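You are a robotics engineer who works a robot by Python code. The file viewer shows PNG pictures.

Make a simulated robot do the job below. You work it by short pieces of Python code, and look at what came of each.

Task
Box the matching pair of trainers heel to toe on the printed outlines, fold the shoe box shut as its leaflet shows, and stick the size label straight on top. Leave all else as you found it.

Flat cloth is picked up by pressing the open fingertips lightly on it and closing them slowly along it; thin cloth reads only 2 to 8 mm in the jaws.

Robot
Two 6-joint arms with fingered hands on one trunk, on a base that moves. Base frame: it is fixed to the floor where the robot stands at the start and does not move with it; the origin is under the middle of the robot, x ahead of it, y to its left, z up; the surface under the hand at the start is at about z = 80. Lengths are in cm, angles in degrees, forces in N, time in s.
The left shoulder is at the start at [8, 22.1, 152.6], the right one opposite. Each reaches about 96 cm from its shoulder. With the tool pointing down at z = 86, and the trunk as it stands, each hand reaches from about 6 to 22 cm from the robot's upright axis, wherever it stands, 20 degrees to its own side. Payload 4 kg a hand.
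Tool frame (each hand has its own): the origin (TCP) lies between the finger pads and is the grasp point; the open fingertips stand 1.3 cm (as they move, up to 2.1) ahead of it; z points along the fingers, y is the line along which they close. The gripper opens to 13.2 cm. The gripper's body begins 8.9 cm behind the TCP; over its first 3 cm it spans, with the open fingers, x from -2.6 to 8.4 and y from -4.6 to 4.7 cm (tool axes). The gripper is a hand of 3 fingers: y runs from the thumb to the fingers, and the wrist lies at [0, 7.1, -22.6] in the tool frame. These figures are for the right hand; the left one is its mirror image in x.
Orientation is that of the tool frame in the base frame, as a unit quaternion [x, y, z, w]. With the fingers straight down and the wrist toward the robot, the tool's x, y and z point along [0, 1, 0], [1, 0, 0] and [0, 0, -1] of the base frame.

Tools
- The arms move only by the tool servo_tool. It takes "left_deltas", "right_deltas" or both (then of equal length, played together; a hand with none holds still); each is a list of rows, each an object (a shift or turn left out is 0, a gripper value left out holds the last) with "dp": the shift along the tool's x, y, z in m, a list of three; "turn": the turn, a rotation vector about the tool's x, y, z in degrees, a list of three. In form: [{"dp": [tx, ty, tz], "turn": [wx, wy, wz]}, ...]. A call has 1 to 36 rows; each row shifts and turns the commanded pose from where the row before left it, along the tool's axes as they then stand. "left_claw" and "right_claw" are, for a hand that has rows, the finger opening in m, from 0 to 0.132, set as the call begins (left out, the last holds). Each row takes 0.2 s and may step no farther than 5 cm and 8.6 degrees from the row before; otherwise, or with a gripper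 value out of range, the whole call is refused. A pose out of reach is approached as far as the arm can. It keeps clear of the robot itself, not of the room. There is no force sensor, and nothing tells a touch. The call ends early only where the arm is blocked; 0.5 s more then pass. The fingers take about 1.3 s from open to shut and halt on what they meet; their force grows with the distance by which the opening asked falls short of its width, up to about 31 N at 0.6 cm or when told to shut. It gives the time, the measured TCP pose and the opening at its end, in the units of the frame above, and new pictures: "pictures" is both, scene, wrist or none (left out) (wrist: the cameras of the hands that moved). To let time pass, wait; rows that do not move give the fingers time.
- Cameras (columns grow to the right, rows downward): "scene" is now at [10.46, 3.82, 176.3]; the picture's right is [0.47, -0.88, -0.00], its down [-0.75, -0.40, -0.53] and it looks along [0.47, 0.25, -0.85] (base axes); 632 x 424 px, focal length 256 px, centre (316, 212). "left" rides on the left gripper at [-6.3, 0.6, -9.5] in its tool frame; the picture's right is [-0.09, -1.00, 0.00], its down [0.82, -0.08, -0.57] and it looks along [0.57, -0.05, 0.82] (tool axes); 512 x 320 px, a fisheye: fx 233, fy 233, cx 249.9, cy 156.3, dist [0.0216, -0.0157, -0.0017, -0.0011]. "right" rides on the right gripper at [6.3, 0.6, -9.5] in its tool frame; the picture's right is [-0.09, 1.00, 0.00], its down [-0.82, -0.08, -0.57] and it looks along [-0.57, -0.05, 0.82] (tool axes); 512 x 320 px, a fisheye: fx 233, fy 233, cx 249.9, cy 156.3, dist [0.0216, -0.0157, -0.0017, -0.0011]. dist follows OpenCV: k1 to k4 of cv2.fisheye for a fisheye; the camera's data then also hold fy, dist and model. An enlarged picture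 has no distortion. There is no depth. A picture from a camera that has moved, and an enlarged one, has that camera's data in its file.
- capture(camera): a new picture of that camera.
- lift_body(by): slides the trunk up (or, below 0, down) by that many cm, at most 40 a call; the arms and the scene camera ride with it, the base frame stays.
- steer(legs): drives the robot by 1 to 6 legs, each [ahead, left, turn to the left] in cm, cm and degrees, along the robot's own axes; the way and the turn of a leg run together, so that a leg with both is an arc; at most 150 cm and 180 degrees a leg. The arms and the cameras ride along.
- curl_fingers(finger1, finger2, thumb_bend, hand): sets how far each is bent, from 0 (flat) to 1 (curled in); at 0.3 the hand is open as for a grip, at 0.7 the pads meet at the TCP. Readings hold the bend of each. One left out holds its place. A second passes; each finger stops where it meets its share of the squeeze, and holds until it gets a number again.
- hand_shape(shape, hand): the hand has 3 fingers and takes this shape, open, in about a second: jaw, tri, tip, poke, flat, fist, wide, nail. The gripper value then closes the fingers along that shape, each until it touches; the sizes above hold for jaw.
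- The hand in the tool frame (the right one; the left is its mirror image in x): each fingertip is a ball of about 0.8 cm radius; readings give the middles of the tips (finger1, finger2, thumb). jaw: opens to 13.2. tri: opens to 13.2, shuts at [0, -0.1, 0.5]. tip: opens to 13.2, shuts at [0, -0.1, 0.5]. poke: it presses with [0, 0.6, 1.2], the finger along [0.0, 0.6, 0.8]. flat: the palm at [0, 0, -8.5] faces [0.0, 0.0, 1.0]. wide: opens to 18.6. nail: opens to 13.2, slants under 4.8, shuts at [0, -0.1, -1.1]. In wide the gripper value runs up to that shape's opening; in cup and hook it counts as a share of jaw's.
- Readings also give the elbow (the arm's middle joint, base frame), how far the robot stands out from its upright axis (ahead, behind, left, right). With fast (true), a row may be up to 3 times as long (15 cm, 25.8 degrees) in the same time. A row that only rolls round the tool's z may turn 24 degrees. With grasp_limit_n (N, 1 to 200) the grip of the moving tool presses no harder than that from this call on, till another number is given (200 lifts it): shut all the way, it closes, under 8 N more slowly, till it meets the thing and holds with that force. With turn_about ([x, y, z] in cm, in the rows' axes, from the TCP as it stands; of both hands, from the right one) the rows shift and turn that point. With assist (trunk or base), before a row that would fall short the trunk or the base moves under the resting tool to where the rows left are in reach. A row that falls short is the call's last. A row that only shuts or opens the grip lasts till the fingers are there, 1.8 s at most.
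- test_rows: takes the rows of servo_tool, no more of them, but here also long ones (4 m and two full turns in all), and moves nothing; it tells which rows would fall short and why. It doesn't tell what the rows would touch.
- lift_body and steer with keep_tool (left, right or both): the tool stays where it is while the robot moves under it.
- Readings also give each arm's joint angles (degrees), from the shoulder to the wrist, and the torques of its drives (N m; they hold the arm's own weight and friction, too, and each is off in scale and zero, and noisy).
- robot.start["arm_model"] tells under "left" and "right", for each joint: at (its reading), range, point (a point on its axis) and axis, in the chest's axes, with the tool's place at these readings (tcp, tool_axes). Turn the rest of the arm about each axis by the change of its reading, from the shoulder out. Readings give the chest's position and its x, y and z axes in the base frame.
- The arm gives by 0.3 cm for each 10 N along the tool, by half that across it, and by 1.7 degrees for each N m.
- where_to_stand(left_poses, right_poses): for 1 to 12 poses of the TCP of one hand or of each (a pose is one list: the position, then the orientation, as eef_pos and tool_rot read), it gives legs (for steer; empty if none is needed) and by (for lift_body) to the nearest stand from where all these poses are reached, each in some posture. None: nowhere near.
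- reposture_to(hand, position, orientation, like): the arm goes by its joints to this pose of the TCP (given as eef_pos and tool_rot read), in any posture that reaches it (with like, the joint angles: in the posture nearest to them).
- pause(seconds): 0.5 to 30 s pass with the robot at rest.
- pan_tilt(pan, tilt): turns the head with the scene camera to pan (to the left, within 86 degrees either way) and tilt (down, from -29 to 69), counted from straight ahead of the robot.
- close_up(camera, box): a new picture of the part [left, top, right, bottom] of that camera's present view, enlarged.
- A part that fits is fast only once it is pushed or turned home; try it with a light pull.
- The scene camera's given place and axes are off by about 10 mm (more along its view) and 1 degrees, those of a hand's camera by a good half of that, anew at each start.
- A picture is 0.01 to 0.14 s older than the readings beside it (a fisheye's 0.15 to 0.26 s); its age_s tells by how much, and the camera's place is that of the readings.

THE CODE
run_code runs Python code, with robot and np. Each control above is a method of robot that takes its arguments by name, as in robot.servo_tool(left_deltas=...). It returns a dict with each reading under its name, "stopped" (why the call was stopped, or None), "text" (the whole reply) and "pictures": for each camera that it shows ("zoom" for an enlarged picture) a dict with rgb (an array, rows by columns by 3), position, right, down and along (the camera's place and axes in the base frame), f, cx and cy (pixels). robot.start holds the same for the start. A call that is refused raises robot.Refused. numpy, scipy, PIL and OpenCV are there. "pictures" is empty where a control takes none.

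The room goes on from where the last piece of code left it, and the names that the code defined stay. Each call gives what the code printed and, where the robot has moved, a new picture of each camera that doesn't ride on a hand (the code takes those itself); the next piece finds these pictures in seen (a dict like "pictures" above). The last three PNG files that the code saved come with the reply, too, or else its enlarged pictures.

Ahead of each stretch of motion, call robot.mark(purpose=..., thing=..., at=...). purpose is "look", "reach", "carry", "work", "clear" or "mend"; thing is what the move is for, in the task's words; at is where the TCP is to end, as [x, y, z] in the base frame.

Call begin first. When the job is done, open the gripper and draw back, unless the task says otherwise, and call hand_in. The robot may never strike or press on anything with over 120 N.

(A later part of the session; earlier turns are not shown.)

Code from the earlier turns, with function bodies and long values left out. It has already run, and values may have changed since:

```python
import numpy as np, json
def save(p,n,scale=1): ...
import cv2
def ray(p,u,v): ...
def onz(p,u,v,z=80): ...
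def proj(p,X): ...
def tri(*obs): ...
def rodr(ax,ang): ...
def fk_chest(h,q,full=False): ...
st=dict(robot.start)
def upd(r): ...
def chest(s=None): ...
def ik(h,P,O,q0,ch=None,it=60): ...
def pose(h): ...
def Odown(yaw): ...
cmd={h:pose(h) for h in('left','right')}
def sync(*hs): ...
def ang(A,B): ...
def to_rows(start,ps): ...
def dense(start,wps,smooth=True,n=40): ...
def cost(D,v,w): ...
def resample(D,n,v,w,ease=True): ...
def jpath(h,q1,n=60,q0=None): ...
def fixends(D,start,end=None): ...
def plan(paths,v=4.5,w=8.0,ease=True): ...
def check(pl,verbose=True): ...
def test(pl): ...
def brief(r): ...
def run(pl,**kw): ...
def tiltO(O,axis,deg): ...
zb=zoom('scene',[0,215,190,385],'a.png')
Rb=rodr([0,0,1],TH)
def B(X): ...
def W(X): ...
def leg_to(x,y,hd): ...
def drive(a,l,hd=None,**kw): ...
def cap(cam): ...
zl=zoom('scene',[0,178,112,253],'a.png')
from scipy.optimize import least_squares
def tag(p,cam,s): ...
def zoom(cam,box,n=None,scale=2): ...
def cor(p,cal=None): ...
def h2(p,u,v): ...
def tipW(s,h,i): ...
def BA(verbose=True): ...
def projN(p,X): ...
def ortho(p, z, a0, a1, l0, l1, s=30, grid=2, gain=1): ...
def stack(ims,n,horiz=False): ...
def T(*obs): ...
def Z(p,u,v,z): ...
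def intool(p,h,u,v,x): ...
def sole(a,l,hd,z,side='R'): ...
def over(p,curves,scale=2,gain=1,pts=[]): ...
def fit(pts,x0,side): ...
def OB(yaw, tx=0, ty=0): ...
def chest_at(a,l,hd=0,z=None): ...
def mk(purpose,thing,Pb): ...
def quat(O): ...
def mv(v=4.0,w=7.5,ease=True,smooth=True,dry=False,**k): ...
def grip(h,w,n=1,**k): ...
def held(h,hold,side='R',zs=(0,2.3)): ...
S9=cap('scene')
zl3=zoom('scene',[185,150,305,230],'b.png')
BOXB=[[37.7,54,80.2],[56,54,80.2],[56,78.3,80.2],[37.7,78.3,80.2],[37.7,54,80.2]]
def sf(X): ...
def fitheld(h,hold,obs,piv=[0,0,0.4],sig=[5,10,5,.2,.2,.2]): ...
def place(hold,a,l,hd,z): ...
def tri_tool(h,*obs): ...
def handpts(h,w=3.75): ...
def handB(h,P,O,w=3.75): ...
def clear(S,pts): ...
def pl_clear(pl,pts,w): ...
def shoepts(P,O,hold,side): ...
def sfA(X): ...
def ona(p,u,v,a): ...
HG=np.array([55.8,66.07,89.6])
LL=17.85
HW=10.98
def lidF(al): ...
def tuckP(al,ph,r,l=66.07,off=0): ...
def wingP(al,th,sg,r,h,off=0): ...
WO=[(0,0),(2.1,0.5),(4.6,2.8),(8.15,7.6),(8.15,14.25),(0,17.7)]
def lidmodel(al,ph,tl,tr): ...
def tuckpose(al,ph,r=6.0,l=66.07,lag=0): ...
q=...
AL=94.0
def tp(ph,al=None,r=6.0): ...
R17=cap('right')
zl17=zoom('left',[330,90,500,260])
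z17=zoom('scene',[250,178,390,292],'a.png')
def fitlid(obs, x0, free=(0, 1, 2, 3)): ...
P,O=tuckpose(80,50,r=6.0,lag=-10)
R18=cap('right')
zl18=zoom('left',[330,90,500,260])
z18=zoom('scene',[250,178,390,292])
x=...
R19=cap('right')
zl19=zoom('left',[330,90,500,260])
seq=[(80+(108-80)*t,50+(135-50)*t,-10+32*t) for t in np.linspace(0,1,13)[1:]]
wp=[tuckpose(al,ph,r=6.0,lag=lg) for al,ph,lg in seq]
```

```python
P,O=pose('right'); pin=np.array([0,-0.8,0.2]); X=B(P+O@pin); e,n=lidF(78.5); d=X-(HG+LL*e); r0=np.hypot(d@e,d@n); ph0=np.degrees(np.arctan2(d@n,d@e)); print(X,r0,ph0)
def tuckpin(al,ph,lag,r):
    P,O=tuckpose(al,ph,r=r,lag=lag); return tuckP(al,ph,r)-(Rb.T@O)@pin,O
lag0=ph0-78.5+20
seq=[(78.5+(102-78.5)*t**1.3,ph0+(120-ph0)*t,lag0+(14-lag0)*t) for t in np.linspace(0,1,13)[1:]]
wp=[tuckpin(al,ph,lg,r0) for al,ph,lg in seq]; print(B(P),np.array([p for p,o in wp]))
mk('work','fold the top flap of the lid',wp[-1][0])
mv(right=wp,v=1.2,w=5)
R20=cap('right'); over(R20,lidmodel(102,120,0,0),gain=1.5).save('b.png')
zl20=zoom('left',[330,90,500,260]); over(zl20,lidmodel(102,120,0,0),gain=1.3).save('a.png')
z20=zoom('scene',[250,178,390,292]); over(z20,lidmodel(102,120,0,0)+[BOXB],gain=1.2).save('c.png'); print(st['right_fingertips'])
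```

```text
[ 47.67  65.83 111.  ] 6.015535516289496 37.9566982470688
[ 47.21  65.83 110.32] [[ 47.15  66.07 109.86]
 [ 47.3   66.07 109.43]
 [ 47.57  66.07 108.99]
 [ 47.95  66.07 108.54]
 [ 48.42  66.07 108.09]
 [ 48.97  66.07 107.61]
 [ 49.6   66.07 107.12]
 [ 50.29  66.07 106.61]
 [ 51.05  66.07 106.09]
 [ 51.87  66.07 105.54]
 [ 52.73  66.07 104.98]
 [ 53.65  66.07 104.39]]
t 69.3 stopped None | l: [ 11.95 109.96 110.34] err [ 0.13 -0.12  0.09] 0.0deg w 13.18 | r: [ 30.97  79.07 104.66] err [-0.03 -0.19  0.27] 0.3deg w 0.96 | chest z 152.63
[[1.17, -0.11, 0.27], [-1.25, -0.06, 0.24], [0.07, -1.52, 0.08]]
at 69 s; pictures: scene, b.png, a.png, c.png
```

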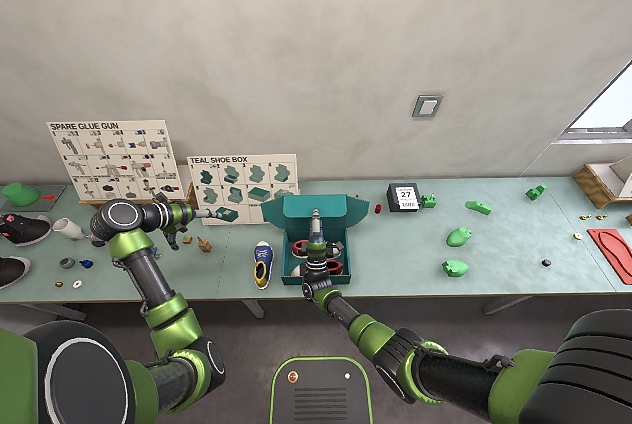

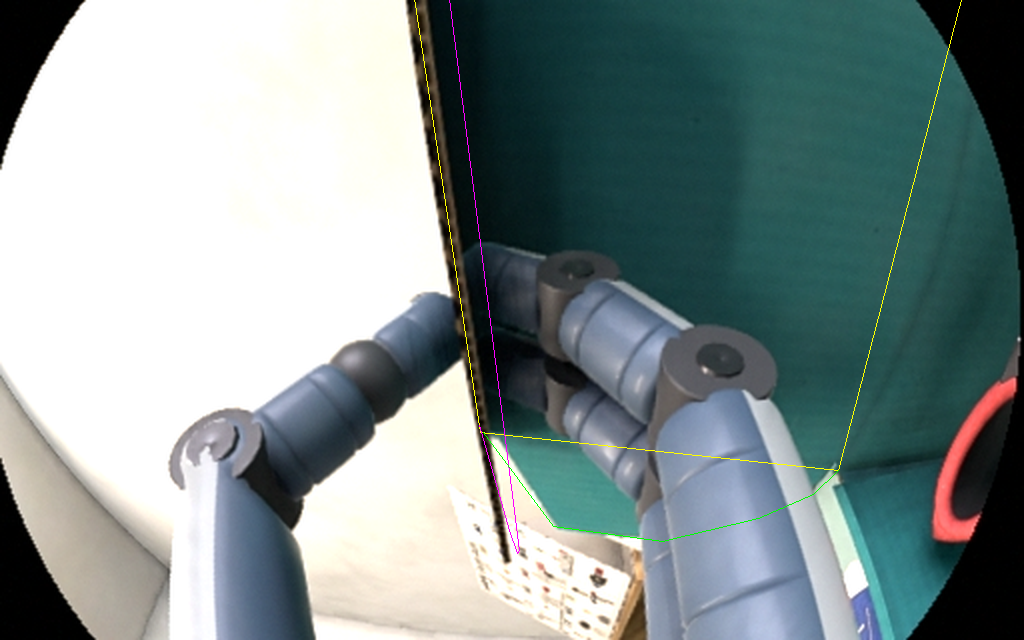

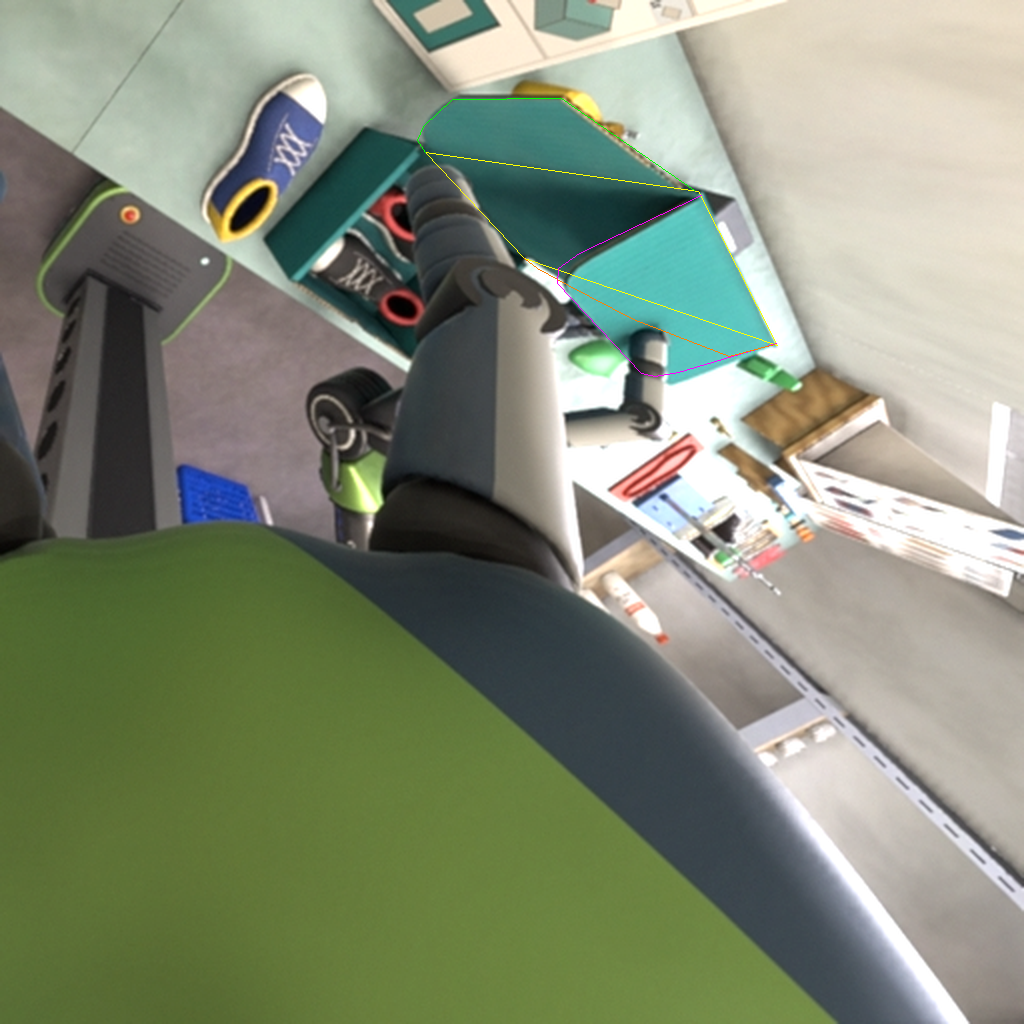

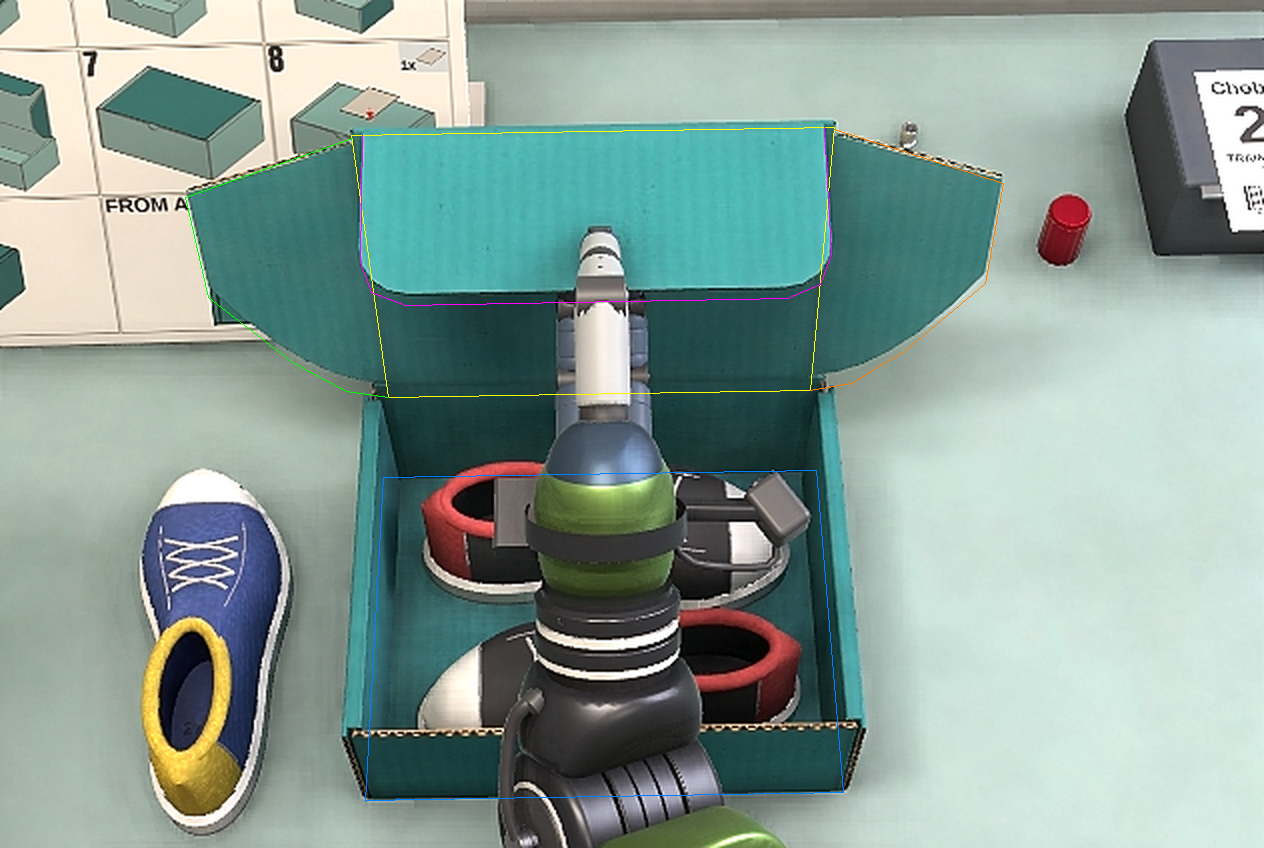

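```python
mk('clear','top flap of the lid',B(cmd['right'][0]))
grip('right',0.09)
R21=cap('right'); over(R21,lidmodel(102,95,0,0),gain=1.2).save('b.png')
zl21=zoom('left',[330,90,500,260]); over(zl21,lidmodel(102,95,0,0),gain=1.3).save('a.png')
z21=zoom('scene',[250,178,390,292]); over(z21,lidmodel(102,95,0,0)+[BOXB],gain=1.2).save('c.png')
```

```text
t 71.1 stopped None | l: [ 11.94 110.01 110.32] err [ 0.12 -0.07  0.07] 0.0deg w 13.18 | r: [ 31.06  79.16 104.45] err [ 0.06 -0.1   0.06] 0.2deg w 9.94 | chest z 152.63
[[1.23, 5.16, 0.49], [-1.2, 5.22, 0.51], [0.03, -6.63, 0.3]] [0.43, 0.43, 0.37]
at 71 s; pictures: scene, b.png, a.png, c.png
```

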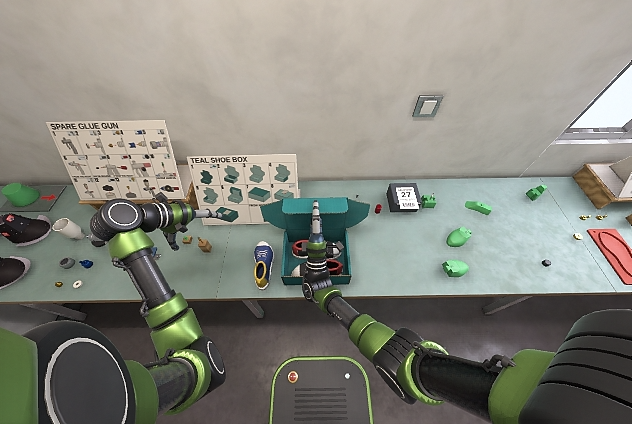

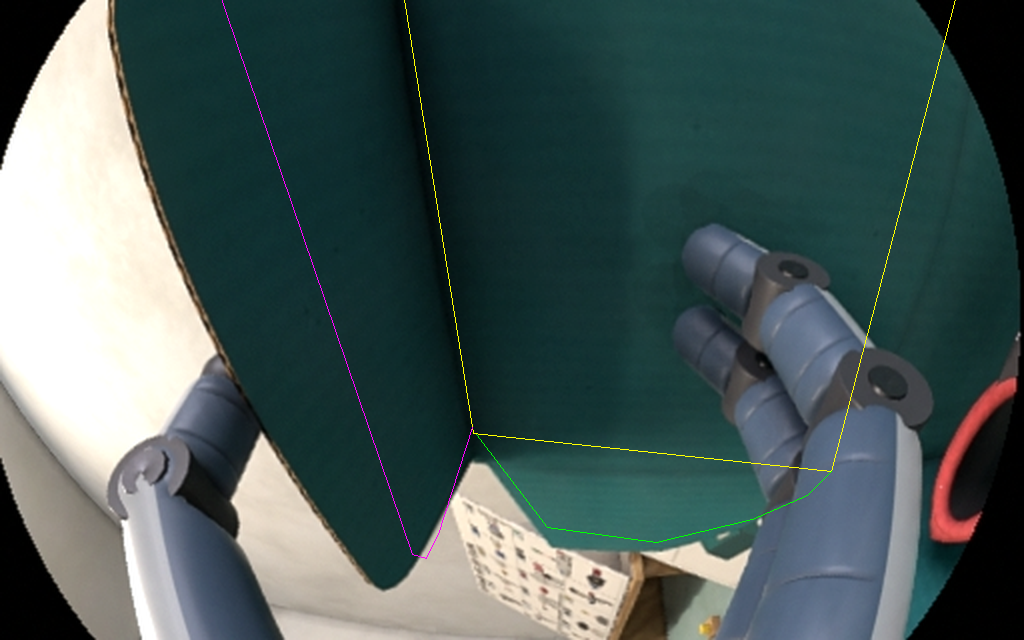

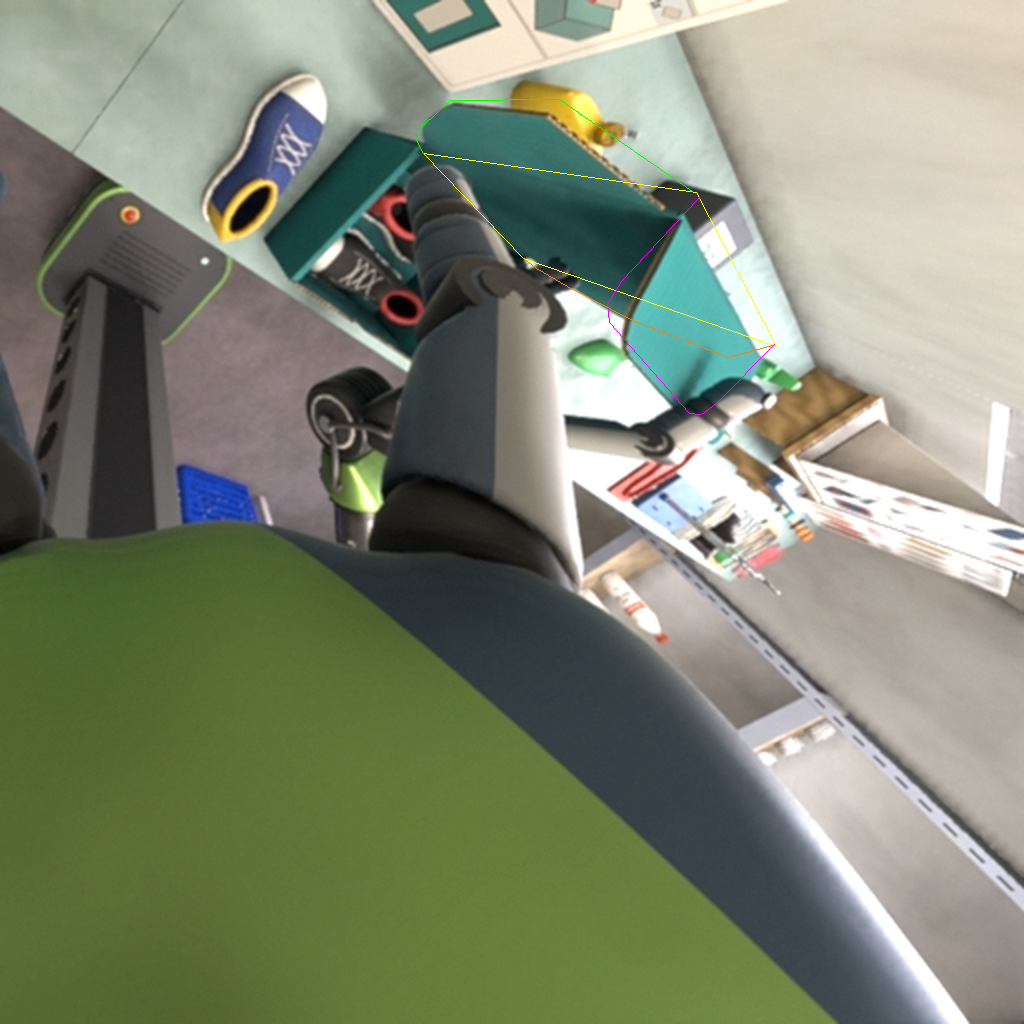

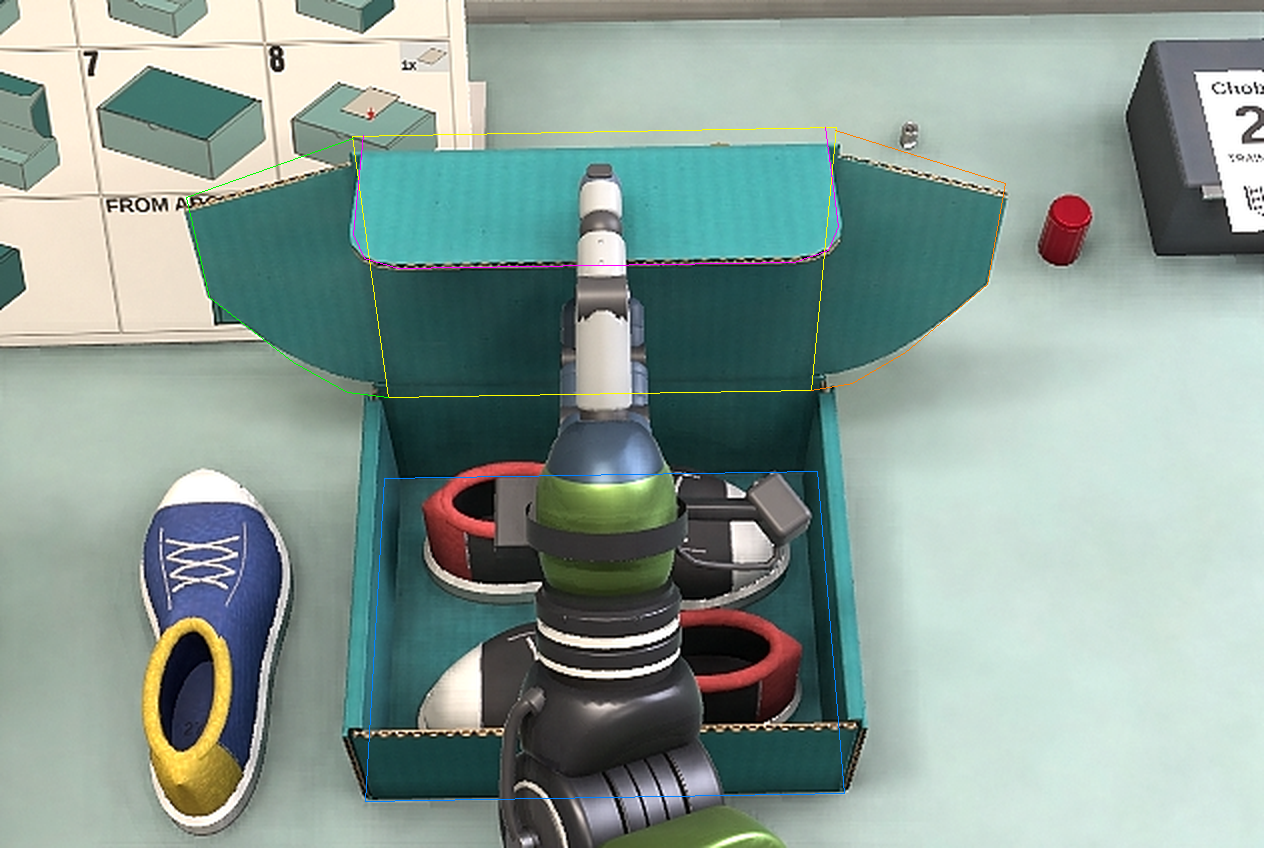

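```python
x=fitlid([('nL',h2(zl21,677,213)),('wLt',h2(zl21,549,113)),('wLt',h2(z21,187,210)),('wRt',h2(z21,1005,194)),('tL',h2(R21,392,588)),('tL',h2(zl21,626,345))],[97,80,0,0])
r=robot.test_rows(right_deltas=[{}]); print(r['text'][:400])
R22=cap('right'); over(R22,lidmodel(*x),gain=1.2).save('b.png')
zl22=zoom('left',[390,180,500,290]); over(zl22,lidmodel(*x),gain=1.0).save('a.png')
zr22=zoom('right',[60,130,190,260],'c.png')
```

```text
lid,tuck,wl,wr [97.  80.4 -2.7 -4. ] res [0.11 0.04 0.12 0.09 0.38 0.4 ]
every row is in reach
right fingertips at the last pose, as now bent (base frame): [[32.2, 78.3, 99.3], [31.5, 80.6, 99.2], [31.1, 79.2, 110.3]]
at 71 s; pictures: scene, b.png, a.png, c.png
```

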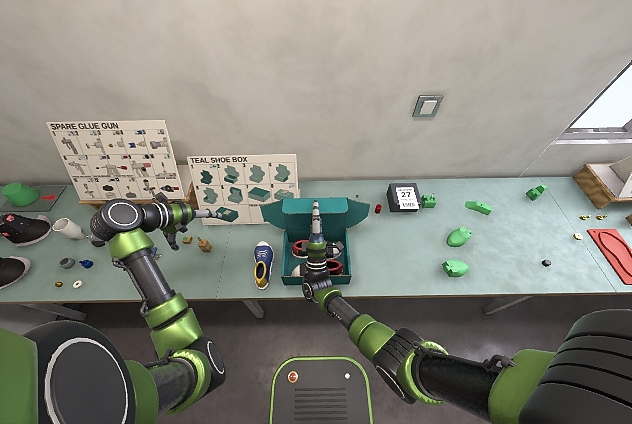

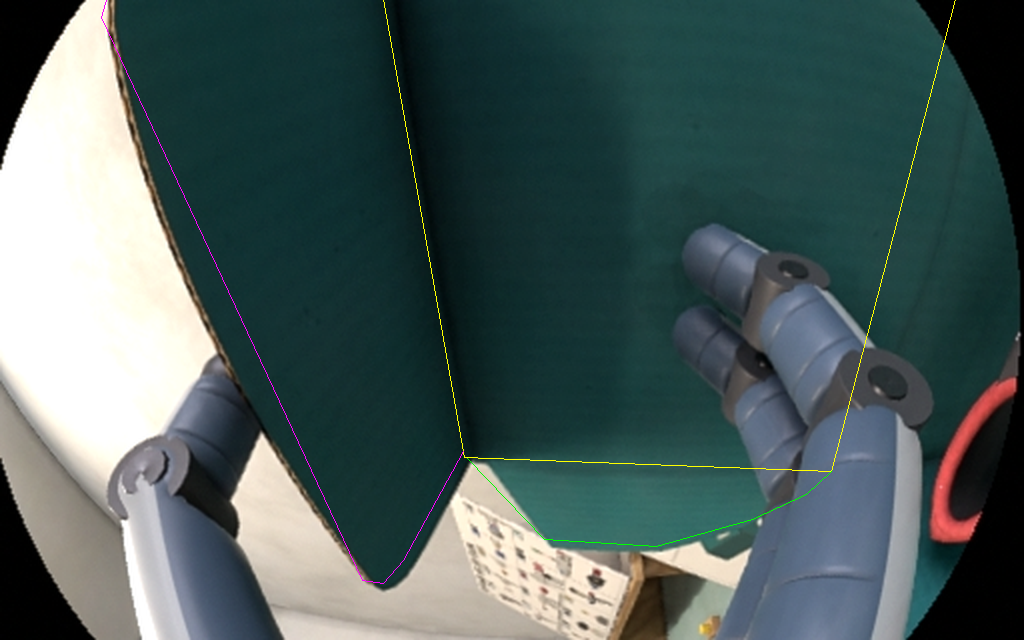

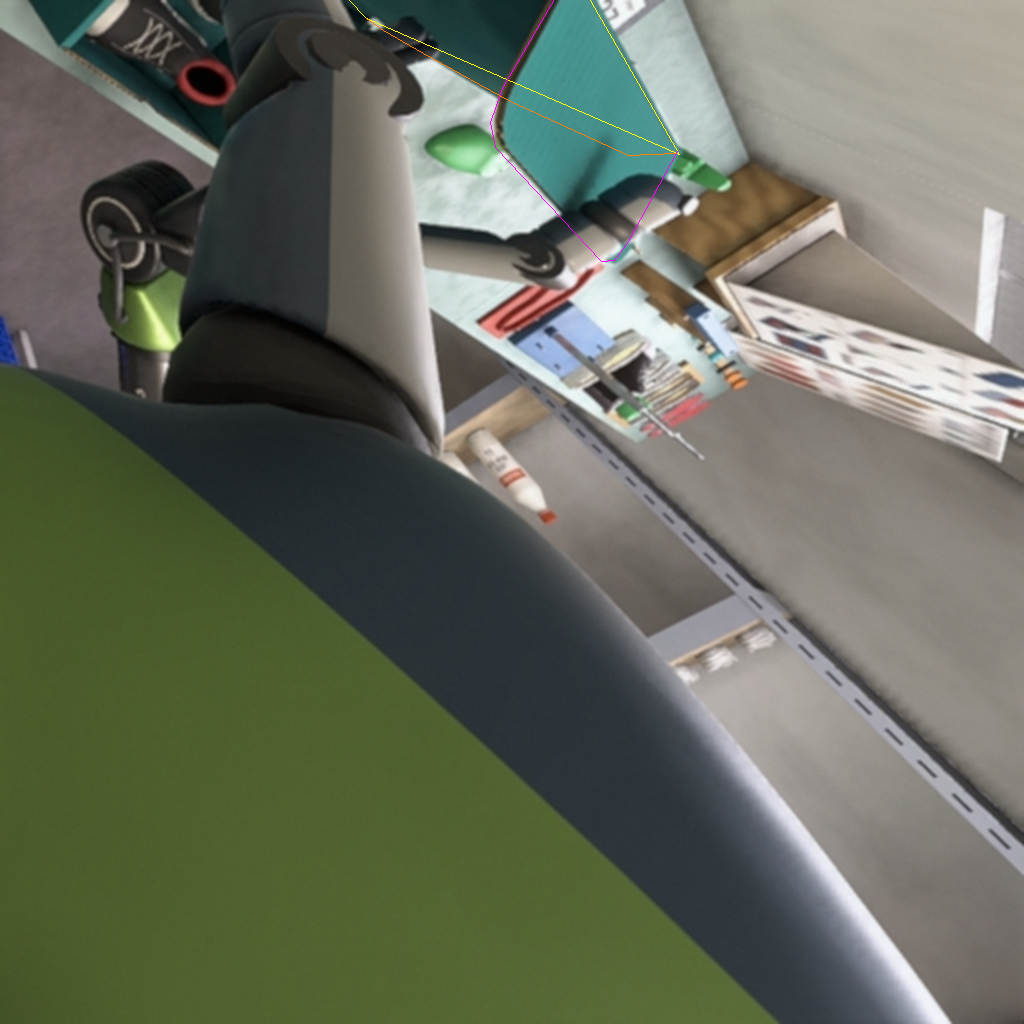

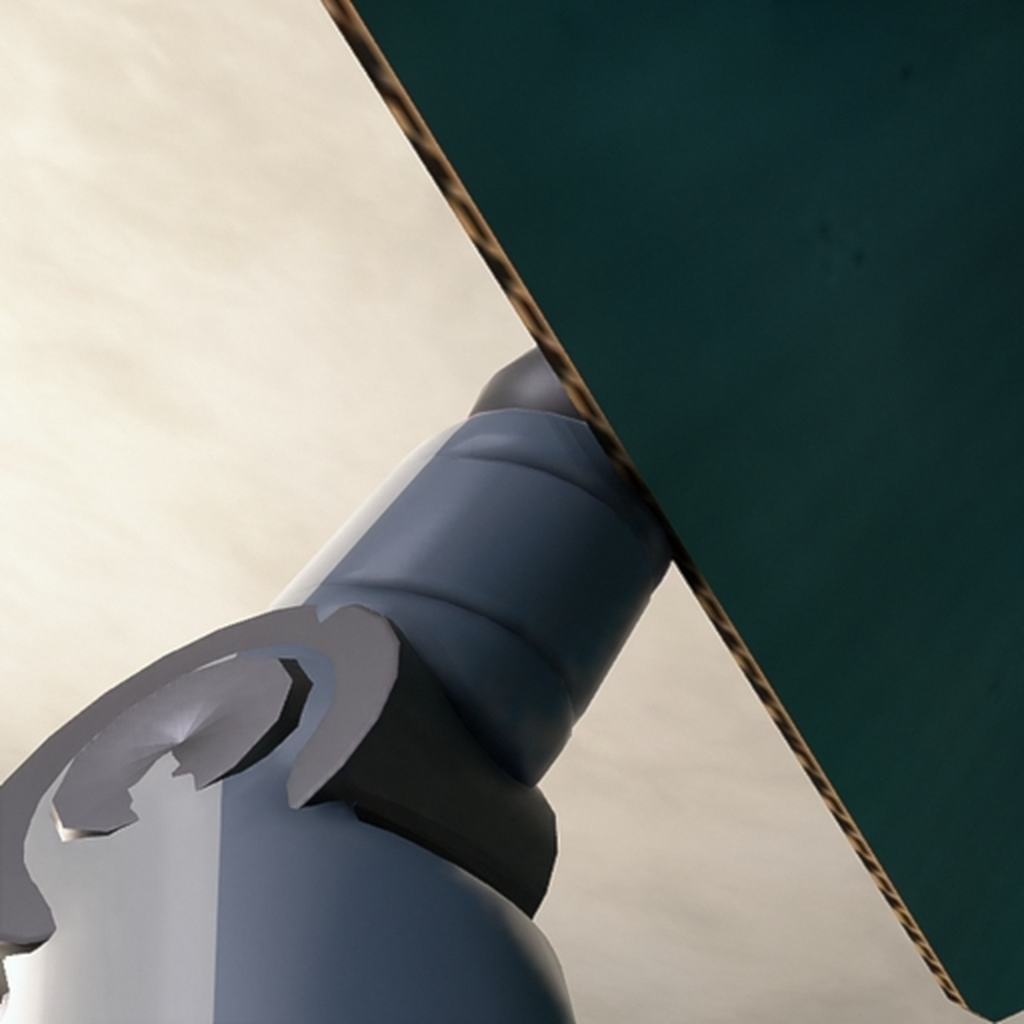

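```python
P0,O0=B(cmd['right'][0]),cmd['right'][1]
P1=np.array([47.5,64.5,106.5])
mk('clear','top flap of the lid',P1)
mv(right=[(P1,O0@rodr([1,0,0],-10))],v=2.2,right_claw=0.11)
zl23=zoom('left',[330,90,500,260],'a.png')
z23=zoom('scene',[250,178,390,292],'c.png')
R23=cap('right'); save(R23,'b.png',2)
```

```text
t 73.1 stopped None | l: [ 11.99 110.01 110.31] err [ 0.17 -0.07  0.06] 0.0deg w 13.18 | r: [ 25.73  75.88 106.57] err [ 0.11 -0.01  0.07] 0.2deg w 11.17 | chest z 152.62
at 73 s; pictures: scene, a.png, c.png, b.png
```

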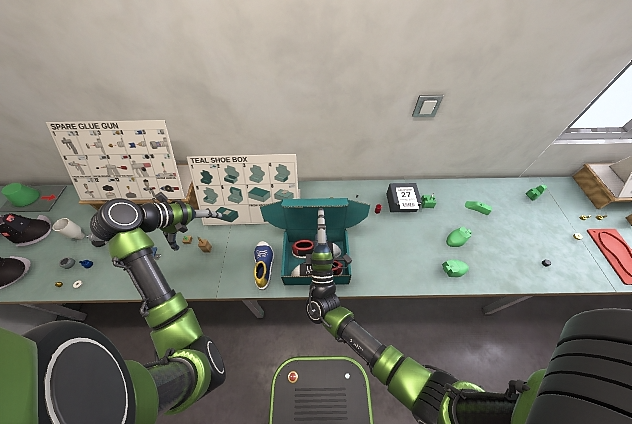

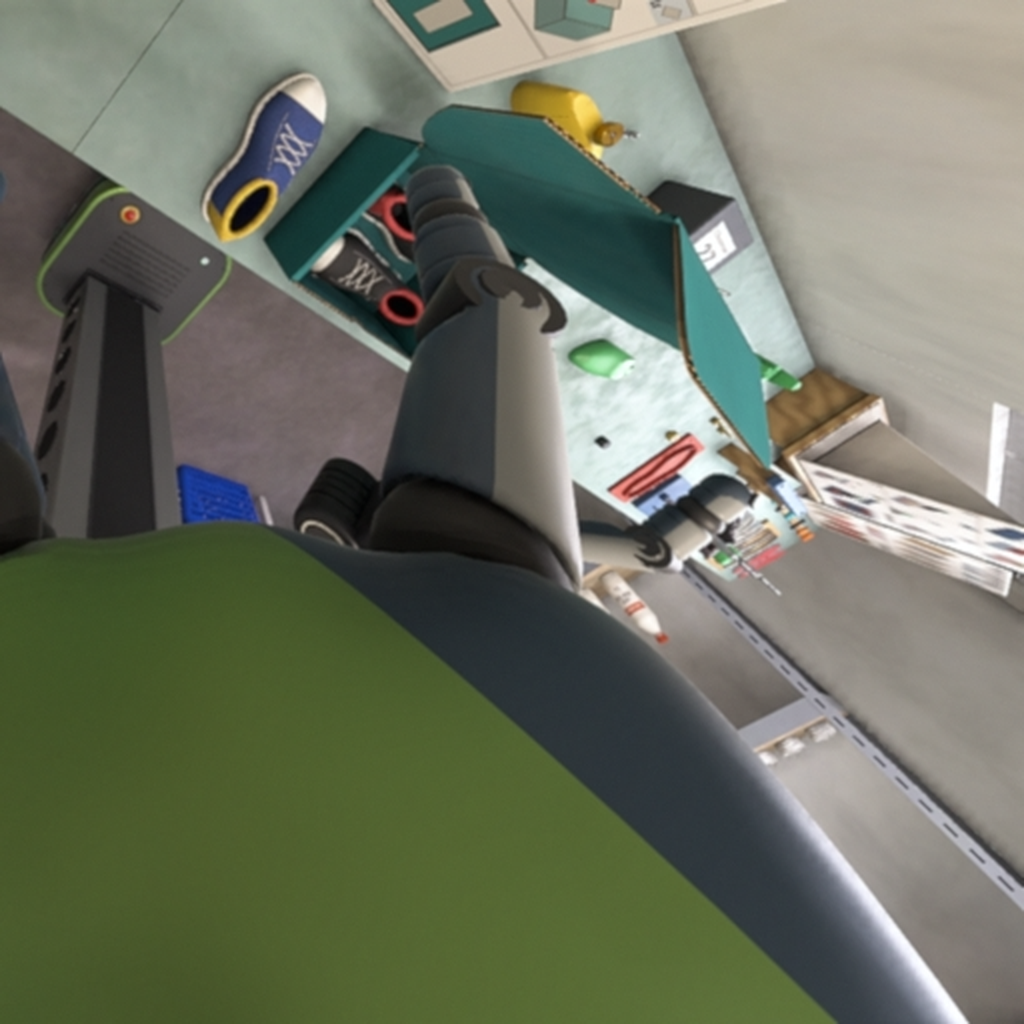

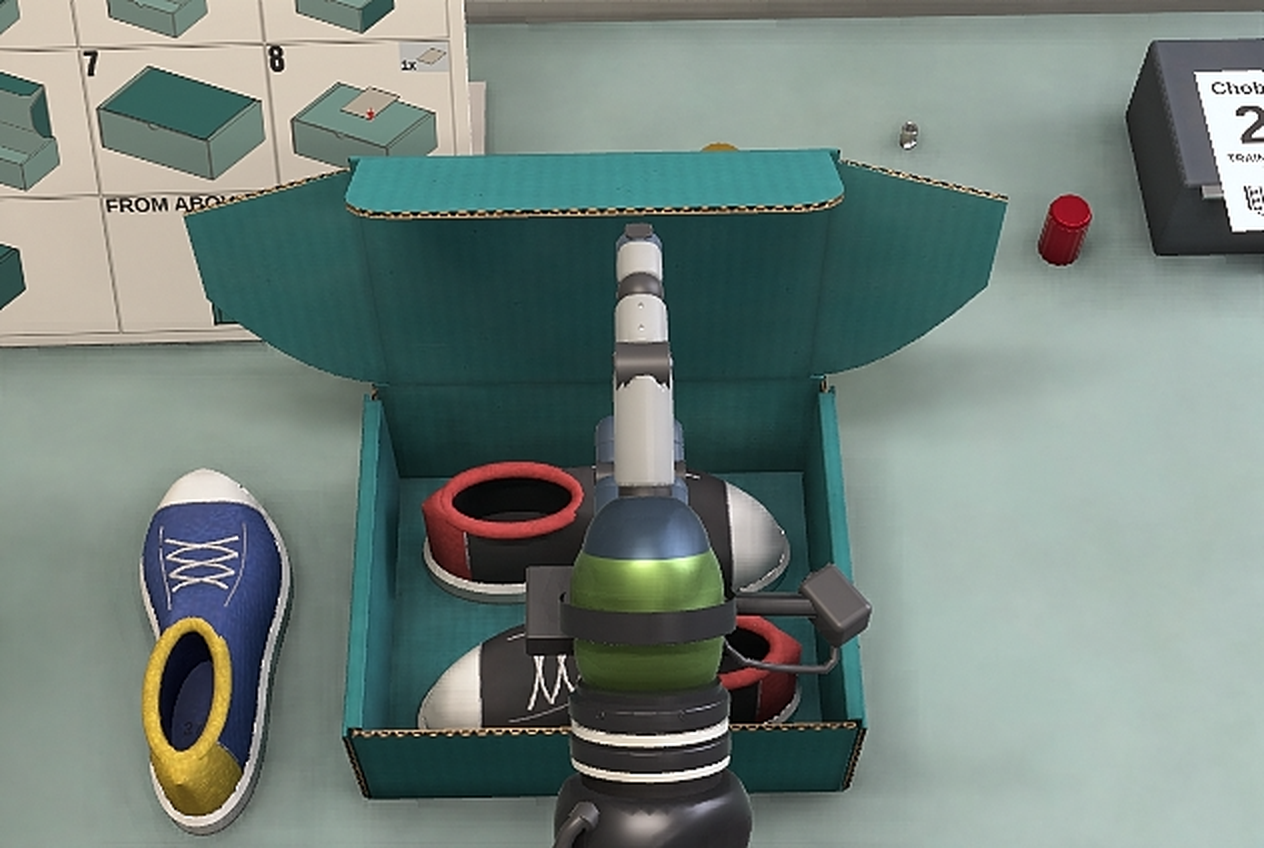

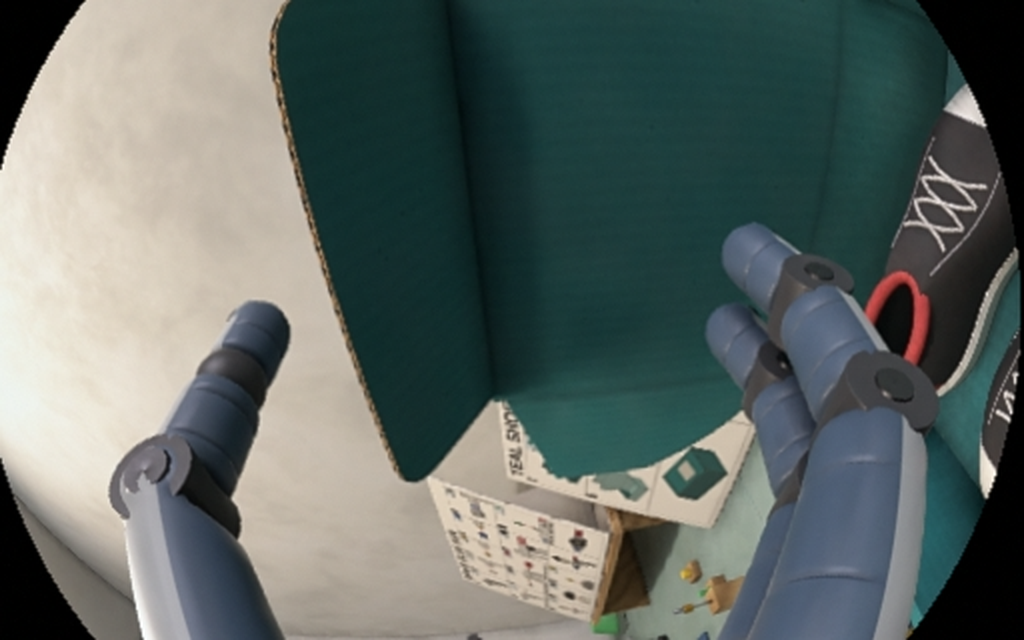

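```python
for n,o in dict(nL=[h2(z23,350,166),h2(zl23,668,217),h2(R23,497,398)],wLt=[h2(z23,185,215),h2(zl23,546,116)],wLb=[h2(z23,207,297),h2(zl23,449,106)],tL=[h2(z23,350,206),h2(zl23,688,365),h2(R23,420,480)]).items(): print(n,T(*o))
print('hinge',Z(z23,372/2,383/2,89.7),Z(z23,826/2,376/2,89.7),'wall end',Z(z23,365/2,394/2,89.7),Z(z23,834/2,387/2,89.7),'front',Z(z23,344/2,730/2,89.7),Z(z23,867/2,721/2,89.7))
print('leaflet',Z(z23,484/2,339/2,80.3),T(h2(zl3,1176,44),(S9,297,154.5),h2(zb,53,32)) , T(h2(zl3,1176,44),h2(zl,1201,26)))
print('blue',Z(z23,293/2,570/2,80.5),Z(z23,205/2,833/2,80.5),Z(z23,205/2,470/2,83))
HG=np.array([56.25,66.07,89.65])
x=fitlid([('nL',h2(z23,350,166)),('nL',h2(zl23,668,217)),('nR',h2(z23,839,158)),('wLt',h2(z23,185,215)),('wLt',h2(zl23,546,116)),('wRt',h2(z23,1007,199)),('wLb',h2(z23,207,297)),('wRb',h2(z23,988,285)),('tL',h2(zl23,688,365)),('tL',h2(R23,420,480))],[96,58,0,0])
over(z23,lidmodel(*x)+[BOXB],gain=1.2).save('c.png')
```

```text
nL (array([ 57.78,  77.06, 106.92]), [0.11, 0.15, 0.22])
wLt (array([ 57.72,  85.13, 103.65]), [0.01, 0.01])
wLb (array([57.04, 85.2 , 97.4 ]), [0.12, 0.12])
tL (array([ 51.9 ,  76.13, 111.53]), [0.42, 0.5, 0.63])
hinge [56.65 77.95 89.7 ] [56.61 54.27 89.7 ] wall end [56.   78.27 89.7 ] [55.94 53.9  89.7 ] front [37.97 78.23 89.7 ] [37.99 53.81 89.7 ]
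leaflet [64.98 72.88 80.3 ] (array([ 78.88,  72.9 , 109.03]), [0.82, 1.04, 1.85]) (array([ 80.19,  73.14, 106.72]), [0.03, 0.03])
blue [50.36 82.93 80.5 ] [36.12 86.23 80.5 ] [55.24 87.76 83.  ]
lid,tuck,wl,wr [94.8 62.2 -1.8 -2.1] res [0.15 0.28 0.16 0.15 0.09 0.08 0.14 0.05 0.44 0.62]
at 73 s; pictures: c.png
```

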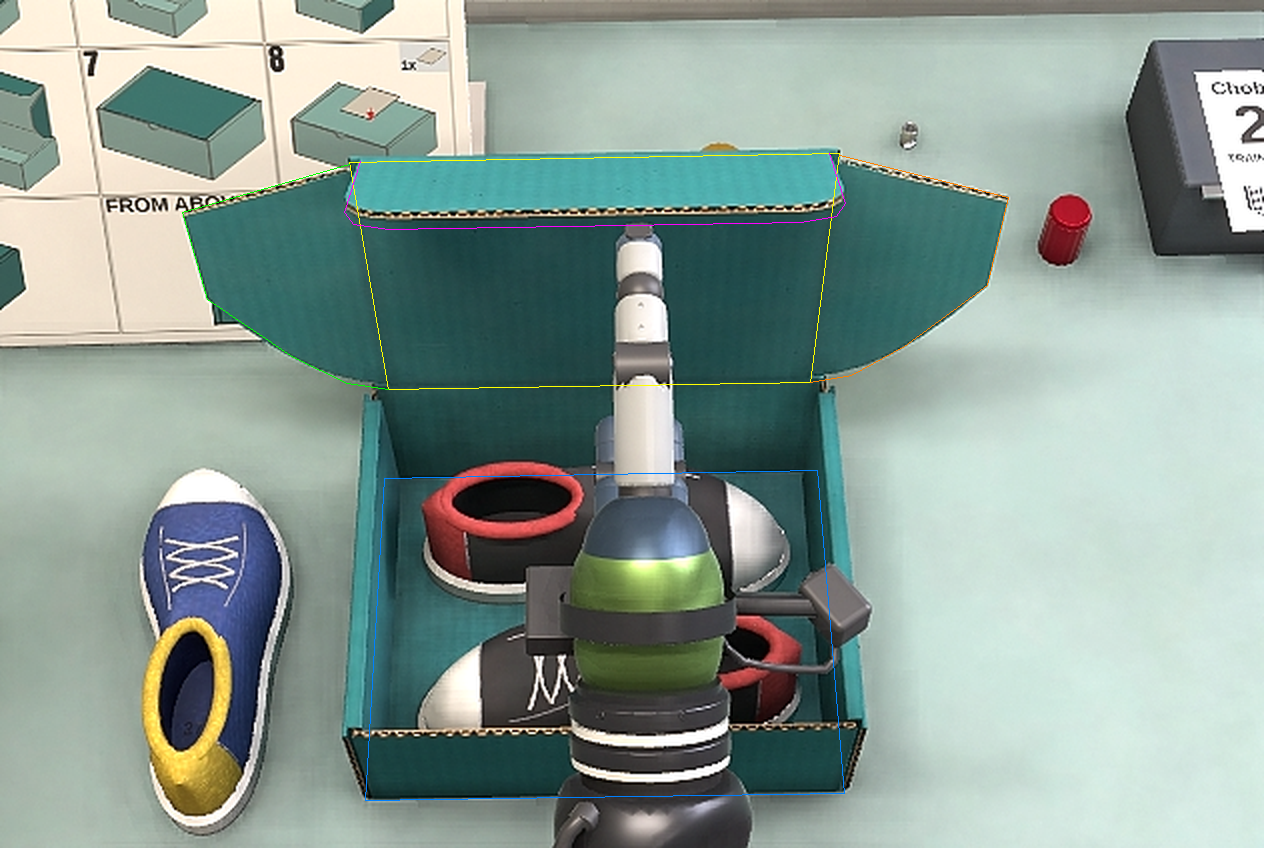

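```python
from matplotlib.path import Path
def Oh(hd,tau,roll=0):
    # tool z at bench heading hd, pitched down by tau, y up (rolled about z by roll)
    z=np.array([np.cos(np.radians(hd))*np.cos(np.radians(tau)),np.sin(np.radians(hd))*np.cos(np.radians(tau)),-np.sin(np.radians(tau))])
    x=np.array([-np.sin(np.radians(hd)),np.cos(np.radians(hd)),0]); return Rb@np.array([x,np.cross(z,x),z]).T@rodr([0,0,1],roll)
WG=np.array([(r,h) for r in np.arange(0,8.2,.163) for h in np.arange(0,17.8,.2) if Path(WO+[WO[0]]).contains_point((r*0.999+0.001,h))])
def wingpts(al,th,sg,off=0.3):
    e,n=lidF(al); t=np.radians(th); y=np.array([0,sg,0.])
    return HG+y*HW+WG[:,1:2]*e+WG[:,:1]*(np.cos(t)*y+np.sin(t)*n)+off*(np.sin(t)*y-np.cos(t)*n)
def lidall(al,ph,tl,tr):
    e,n=lidF(al)
    A=[HG+e*h+[0,dl,0] for h in np.arange(0,18,.5) for dl in np.arange(-11,11.1,.5)]
    Bk=[tuckP(al,ph,r,l) for r in np.arange(0,8.1,.5) for l in np.arange(55.55,76.6,.5)]
    return np.r_[A,Bk,wingpts(al,tl,1,0.15)[::3],wingpts(al,tr,-1,0.15)[::3]]
def touchwing(h,al,th,r,hh,O):
    sg=1 if h=='left' else -1; pts=wingpts(al,th,sg); lo,hi=-1.,8.
    for i in range(12):
        s=(lo+hi)/2; P=wingP(al,th,sg,r,hh,s)
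        if clear(handB(h,P,O,0)[:27],pts)[0]<0: lo=s
        else: hi=s
    P=wingP(al,th,sg,r,hh,hi); S=handB(h,P,O,0)[:27]; c,i=clear(S,pts); j=np.linalg.norm(pts-S[i,:3],axis=1).argmin()
    return P,i,WG[j]
AL=94.8
OL_=Oh(-45,15); OR_=Oh(45,15)
sweep=[]
for th in[-6,10,25,40,55,70,85,99]:
    r=np.interp(th,[-6,10,25,40,55,70,85,99],[7.6,7.1,6.6,6.0,5.5,5.0,4.6,4.3]); hh=np.interp(th,[0,45,99],[10.6,11.2,13.0])
    P,i,rh=touchwing('left',AL,th,r,hh,OL_); sweep.append((th,r,hh)); print(th,P,'sphere',i,'contact r,h',rh)
P0=touchwing('left',AL,-6,7.6,10.6,OL_)[0]
q,e=ik('left',W(P0),OL_,[10,20,0,70,40,-60,-50]); print(q,e)
for al in(70,40):
    P,i,rh=touchwing('left',al,99,4.3,13,OL_); print(al,P,i,rh,ik('left',W(P),OL_,q))
```

```text
Traceback (most recent call last):
  File "code52", line 2, in <module>
    from matplotlib.path import Path
ModuleNotFoundError: No module named 'matplotlib'
at 73 s; pictures: none, as the robot has not moved
```

```python
def Oh(hd,tau,roll=0):
    z=np.array([np.cos(np.radians(hd))*np.cos(np.radians(tau)),np.sin(np.radians(hd))*np.cos(np.radians(tau)),-np.sin(np.radians(tau))])
    x=np.array([-np.sin(np.radians(hd)),np.cos(np.radians(hd)),0]); return Rb@np.array([x,np.cross(z,x),z]).T@rodr([0,0,1],roll)
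WG=np.array([(r,h) for r in np.arange(0,8.2,.163) for h in np.arange(0,17.8,.2) if cv2.pointPolygonTest(np.array(WO,'f4'),(float(r),float(h)),True)>=-0.01])
def wingpts(al,th,sg,off=0.3):
    e,n=lidF(al); t=np.radians(th); y=np.array([0,sg,0.])
    return HG+y*HW+WG[:,1:2]*e+WG[:,:1]*(np.cos(t)*y+np.sin(t)*n)+off*(np.sin(t)*y-np.cos(t)*n)
def lidall(al,ph,tl,tr):
    e,n=lidF(al)
    A=[HG+e*h+[0,dl,0] for h in np.arange(0,18,.5) for dl in np.arange(-11,11.1,.5)]
    Bk=[tuckP(al,ph,r,l) for r in np.arange(0,8.1,.5) for l in np.arange(55.55,76.6,.5)]
    return np.r_[A,Bk,wingpts(al,tl,1,0.15)[::3],wingpts(al,tr,-1,0.15)[::3]]
def touchwing(h,al,th,r,hh,O):
    sg=1 if h=='left' else -1; pts=wingpts(al,th,sg)
    for s in np.arange(7,-1,-0.25):
        if clear(handB(h,wingP(al,th,sg,r,hh,s),O,0)[:27],pts)[0]<0: break
    lo,hi=s,s+0.25
    for i in range(4):
        s=(lo+hi)/2; P=wingP(al,th,sg,r,hh,s)
        if clear(handB(h,P,O,0)[:27],pts)[0]<0: lo=s
        else: hi=s
    P=wingP(al,th,sg,r,hh,hi); S=handB(h,P,O,0)[:27]; c,i=clear(S,pts); j=np.linalg.norm(pts-S[i,:3],axis=1).argmin()
    return P,i,WG[j]
AL=94.8
OL_=Oh(-45,15); OR_=Oh(45,15)
sweep=[]
for th in[-6,10,25,40,55,70,85,99]:
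    r=np.interp(th,[-6,10,25,40,55,70,85,99],[7.6,7.1,6.6,6.0,5.5,5.0,4.6,4.3]); hh=np.interp(th,[0,45,99],[10.6,11.2,13.0])
    P,i,rh=touchwing('left',AL,th,r,hh,OL_); sweep.append((th,r,hh)); print(th,P,'sphere',i,'contact r,h',rh)
P0=touchwing('left',AL,-6,7.6,10.6,OL_)[0]
q,e=ik('left',W(P0),OL_,[10,20,0,70,40,-60,-50]); print(q,e)
for al in(70,40):
    P,i,rh=touchwing('left',al,99,4.3,13,OL_); print(al,P,i,rh,ik('left',W(P),OL_,q))
```

```text
-6 [61.4  84.24 99.86] sphere 4 contact r,h [ 7.66 14.4 ]
10 [ 59.19  84.62 100.17] sphere 4 contact r,h [ 7.66 14.4 ]
25 [ 57.02  84.27 100.56] sphere 4 contact r,h [ 7.66 14.4 ]
40 [ 55.28  83.28 100.9 ] sphere 3 contact r,h [ 6.85 14.4 ]
55 [ 54.11  82.19 101.4 ] sphere 0 contact r,h [ 5.22 12.2 ]
70 [ 53.42  81.08 101.96] sphere 0 contact r,h [ 5.05 12.6 ]
85 [ 52.94  79.86 102.51] sphere 0 contact r,h [ 4.89 13.2 ]
99 [ 52.75  78.65 102.99] sphere 0 contact r,h [ 4.89 13.6 ]
[ 14.05  12.51   0.    76.42  31.13 -72.04 -64.36] 9.305271435942458e-05
70 [ 47.47  78.71 100.29] 0 [ 4.73 13.8 ] (array([ 10.4 , -10.62,   0.  , 103.29,  29.51, -73.42, -59.09]), np.float64(0.0007707170553823366))
40 [43.32 78.77 94.46] 0 [ 4.24 13.8 ] (array([ 12.11, -15.37,   0.  ,  97.56,  32.01, -65.29, -66.38]), np.float64(0.002505599917778932))
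at 73 s; pictures: none, as the robot has not moved
```

```python
THS=[-7,10,25,40,55,70,85,99]
def sweep_path(h,O,al,ths=THS):
    out=[]
    for th in ths:
        r=np.interp(th,THS,[7.6,7.1,6.6,6.0,5.5,5.0,4.5,4.1]); hh=np.interp(th,[0,45,99],[9.6,10.4,12.4])
        P,i,rh=touchwing(h,al,th,r,hh,O); out.append((P,O)); print(th,P,i,rh)
    return out
swL=sweep_path('left',OL_,AL)
zt=(Rb.T@OL_)[:,2]; preL=swL[0][0]-6*zt+[0.5,0.5,0]
q,e=ik('left',W(preL),OL_,[10,20,0,70,40,-60,-50])
D=fixends(jpath('left',q),cmd['left'],(W(preL),OL_))
# straighten the TCP way, keep the joint-space turn
S_,E_=cmd['left'][0],W(preL)
D=[(0.35*p+0.65*(S_+(E_-S_)*t),o) for (p,o),t in zip(D,np.linspace(0,1,len(D)))]
D=D+dense(D[-1],[(W(swL[0][0]),OL_)])[1:]
plL=plan({'left':D},v=4.2,w=8.2)['left']; n=len(plL)
Ps=np.array([55.7,65.0,100.8]); Os=cmd['right'][1]
plR=[cmd['right']]*(n-7)+resample(dense(cmd['right'],[(W(Ps),Os)]),7,4,8)
pl={'left':plL,'right':plR}; check(pl); test(pl)
LP=lidall(AL,60,-2,-2)
for h in pl: print(h,[clear(handB(h,B(P),O,max(0,11-2*i) if h=='right' else max(0,13-2*i)),LP)[0] for i,(P,O) in enumerate(pl[h])])
print([round(float(np.min(65+(S[:,2]-80)*.56-S[:,0]-S[:,3])),1) for S in [handB('left',B(P),O,3) for P,O in plL]])
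print(np.array([B(p) for p,o in plL])[::3])
```

```text
-7 [62.29 84.06 98.78] 5 [ 8.15 14.2 ]
10 [59.64 84.72 99.18] 5 [ 8.15 14.2 ]
25 [57.15 84.36 99.65] 4 [ 7.82 14.  ]
40 [ 55.36  83.4  100.07] 4 [ 7.82 14.2 ]
55 [ 54.05  82.19 100.64] 0 [ 5.22 11.4 ]
70 [ 53.36  81.08 101.26] 0 [ 5.05 12.  ]
85 [ 52.99  79.85 101.85] 0 [ 4.89 12.6 ]
99 [ 52.89  78.69 102.38] 0 [ 4.73 13.  ]
left rows 23 ik err 0.0 margin 15.2 max dq 8.9 q end [ 14.  14.   0.  72.  31. -70. -65.]
right rows 23 ik err 0.02 margin 15.2 max dq 5.6 q end [ -36.    8.    0.   53. -149.  -72.  -33.]
every row is in reach
left fingertips at the last pose, as now bent (base frame): [[35.5, 96.8, 105.8], [36.6, 98.9, 105.8], [32.6, 99.7, 91.5]]
right fingertips at the last pose, as now bent (base frame): [[33.5, 77.6, 94.6], [32.8, 79.9, 94.7], [34.3, 79.1, 107.3]]
left [13.94, 13.81, 13.75, 13.75, 13.76, 13.48, 13.08, 12.45, 11.68, 10.96, 10.25, 9.56, 8.87, 8.12, 7.03, 5.97, 4.95, 4.02, 3.12, 2.28, 1.51, 0.59, 0.51]
right [1.91, 1.94, 2.31, 2.92, 3.67, 4.42, 4.75, 4.75, 4.75, 4.75, 4.75, 4.75, 4.75, 4.75, 4.75, 4.75, 4.5, 4.18, 3.9, 3.64, 2.4, 0.99, 0.28]
[34.3, 33.1, 31.9, 30.8, 29.6, 28.5, 27.5, 26.4, 25.4, 24.4, 23.5, 22.6, 21.7, 20.8, 20.0, 19.2, 18.5, 17.8, 17.1, 16.4, 15.8, 12.8, 11.3]
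[[ 45.37 101.18 109.92]
 [ 48.43 100.5  108.48]
 [ 51.3   99.3  107.27]
 [ 53.84  97.56 106.14]
 [ 55.91  95.35 104.91]
 [ 57.42  92.86 103.45]
 [ 58.35  90.31 101.69]
 [ 61.06  85.63  99.31]]
at 73 s; pictures: scene
```

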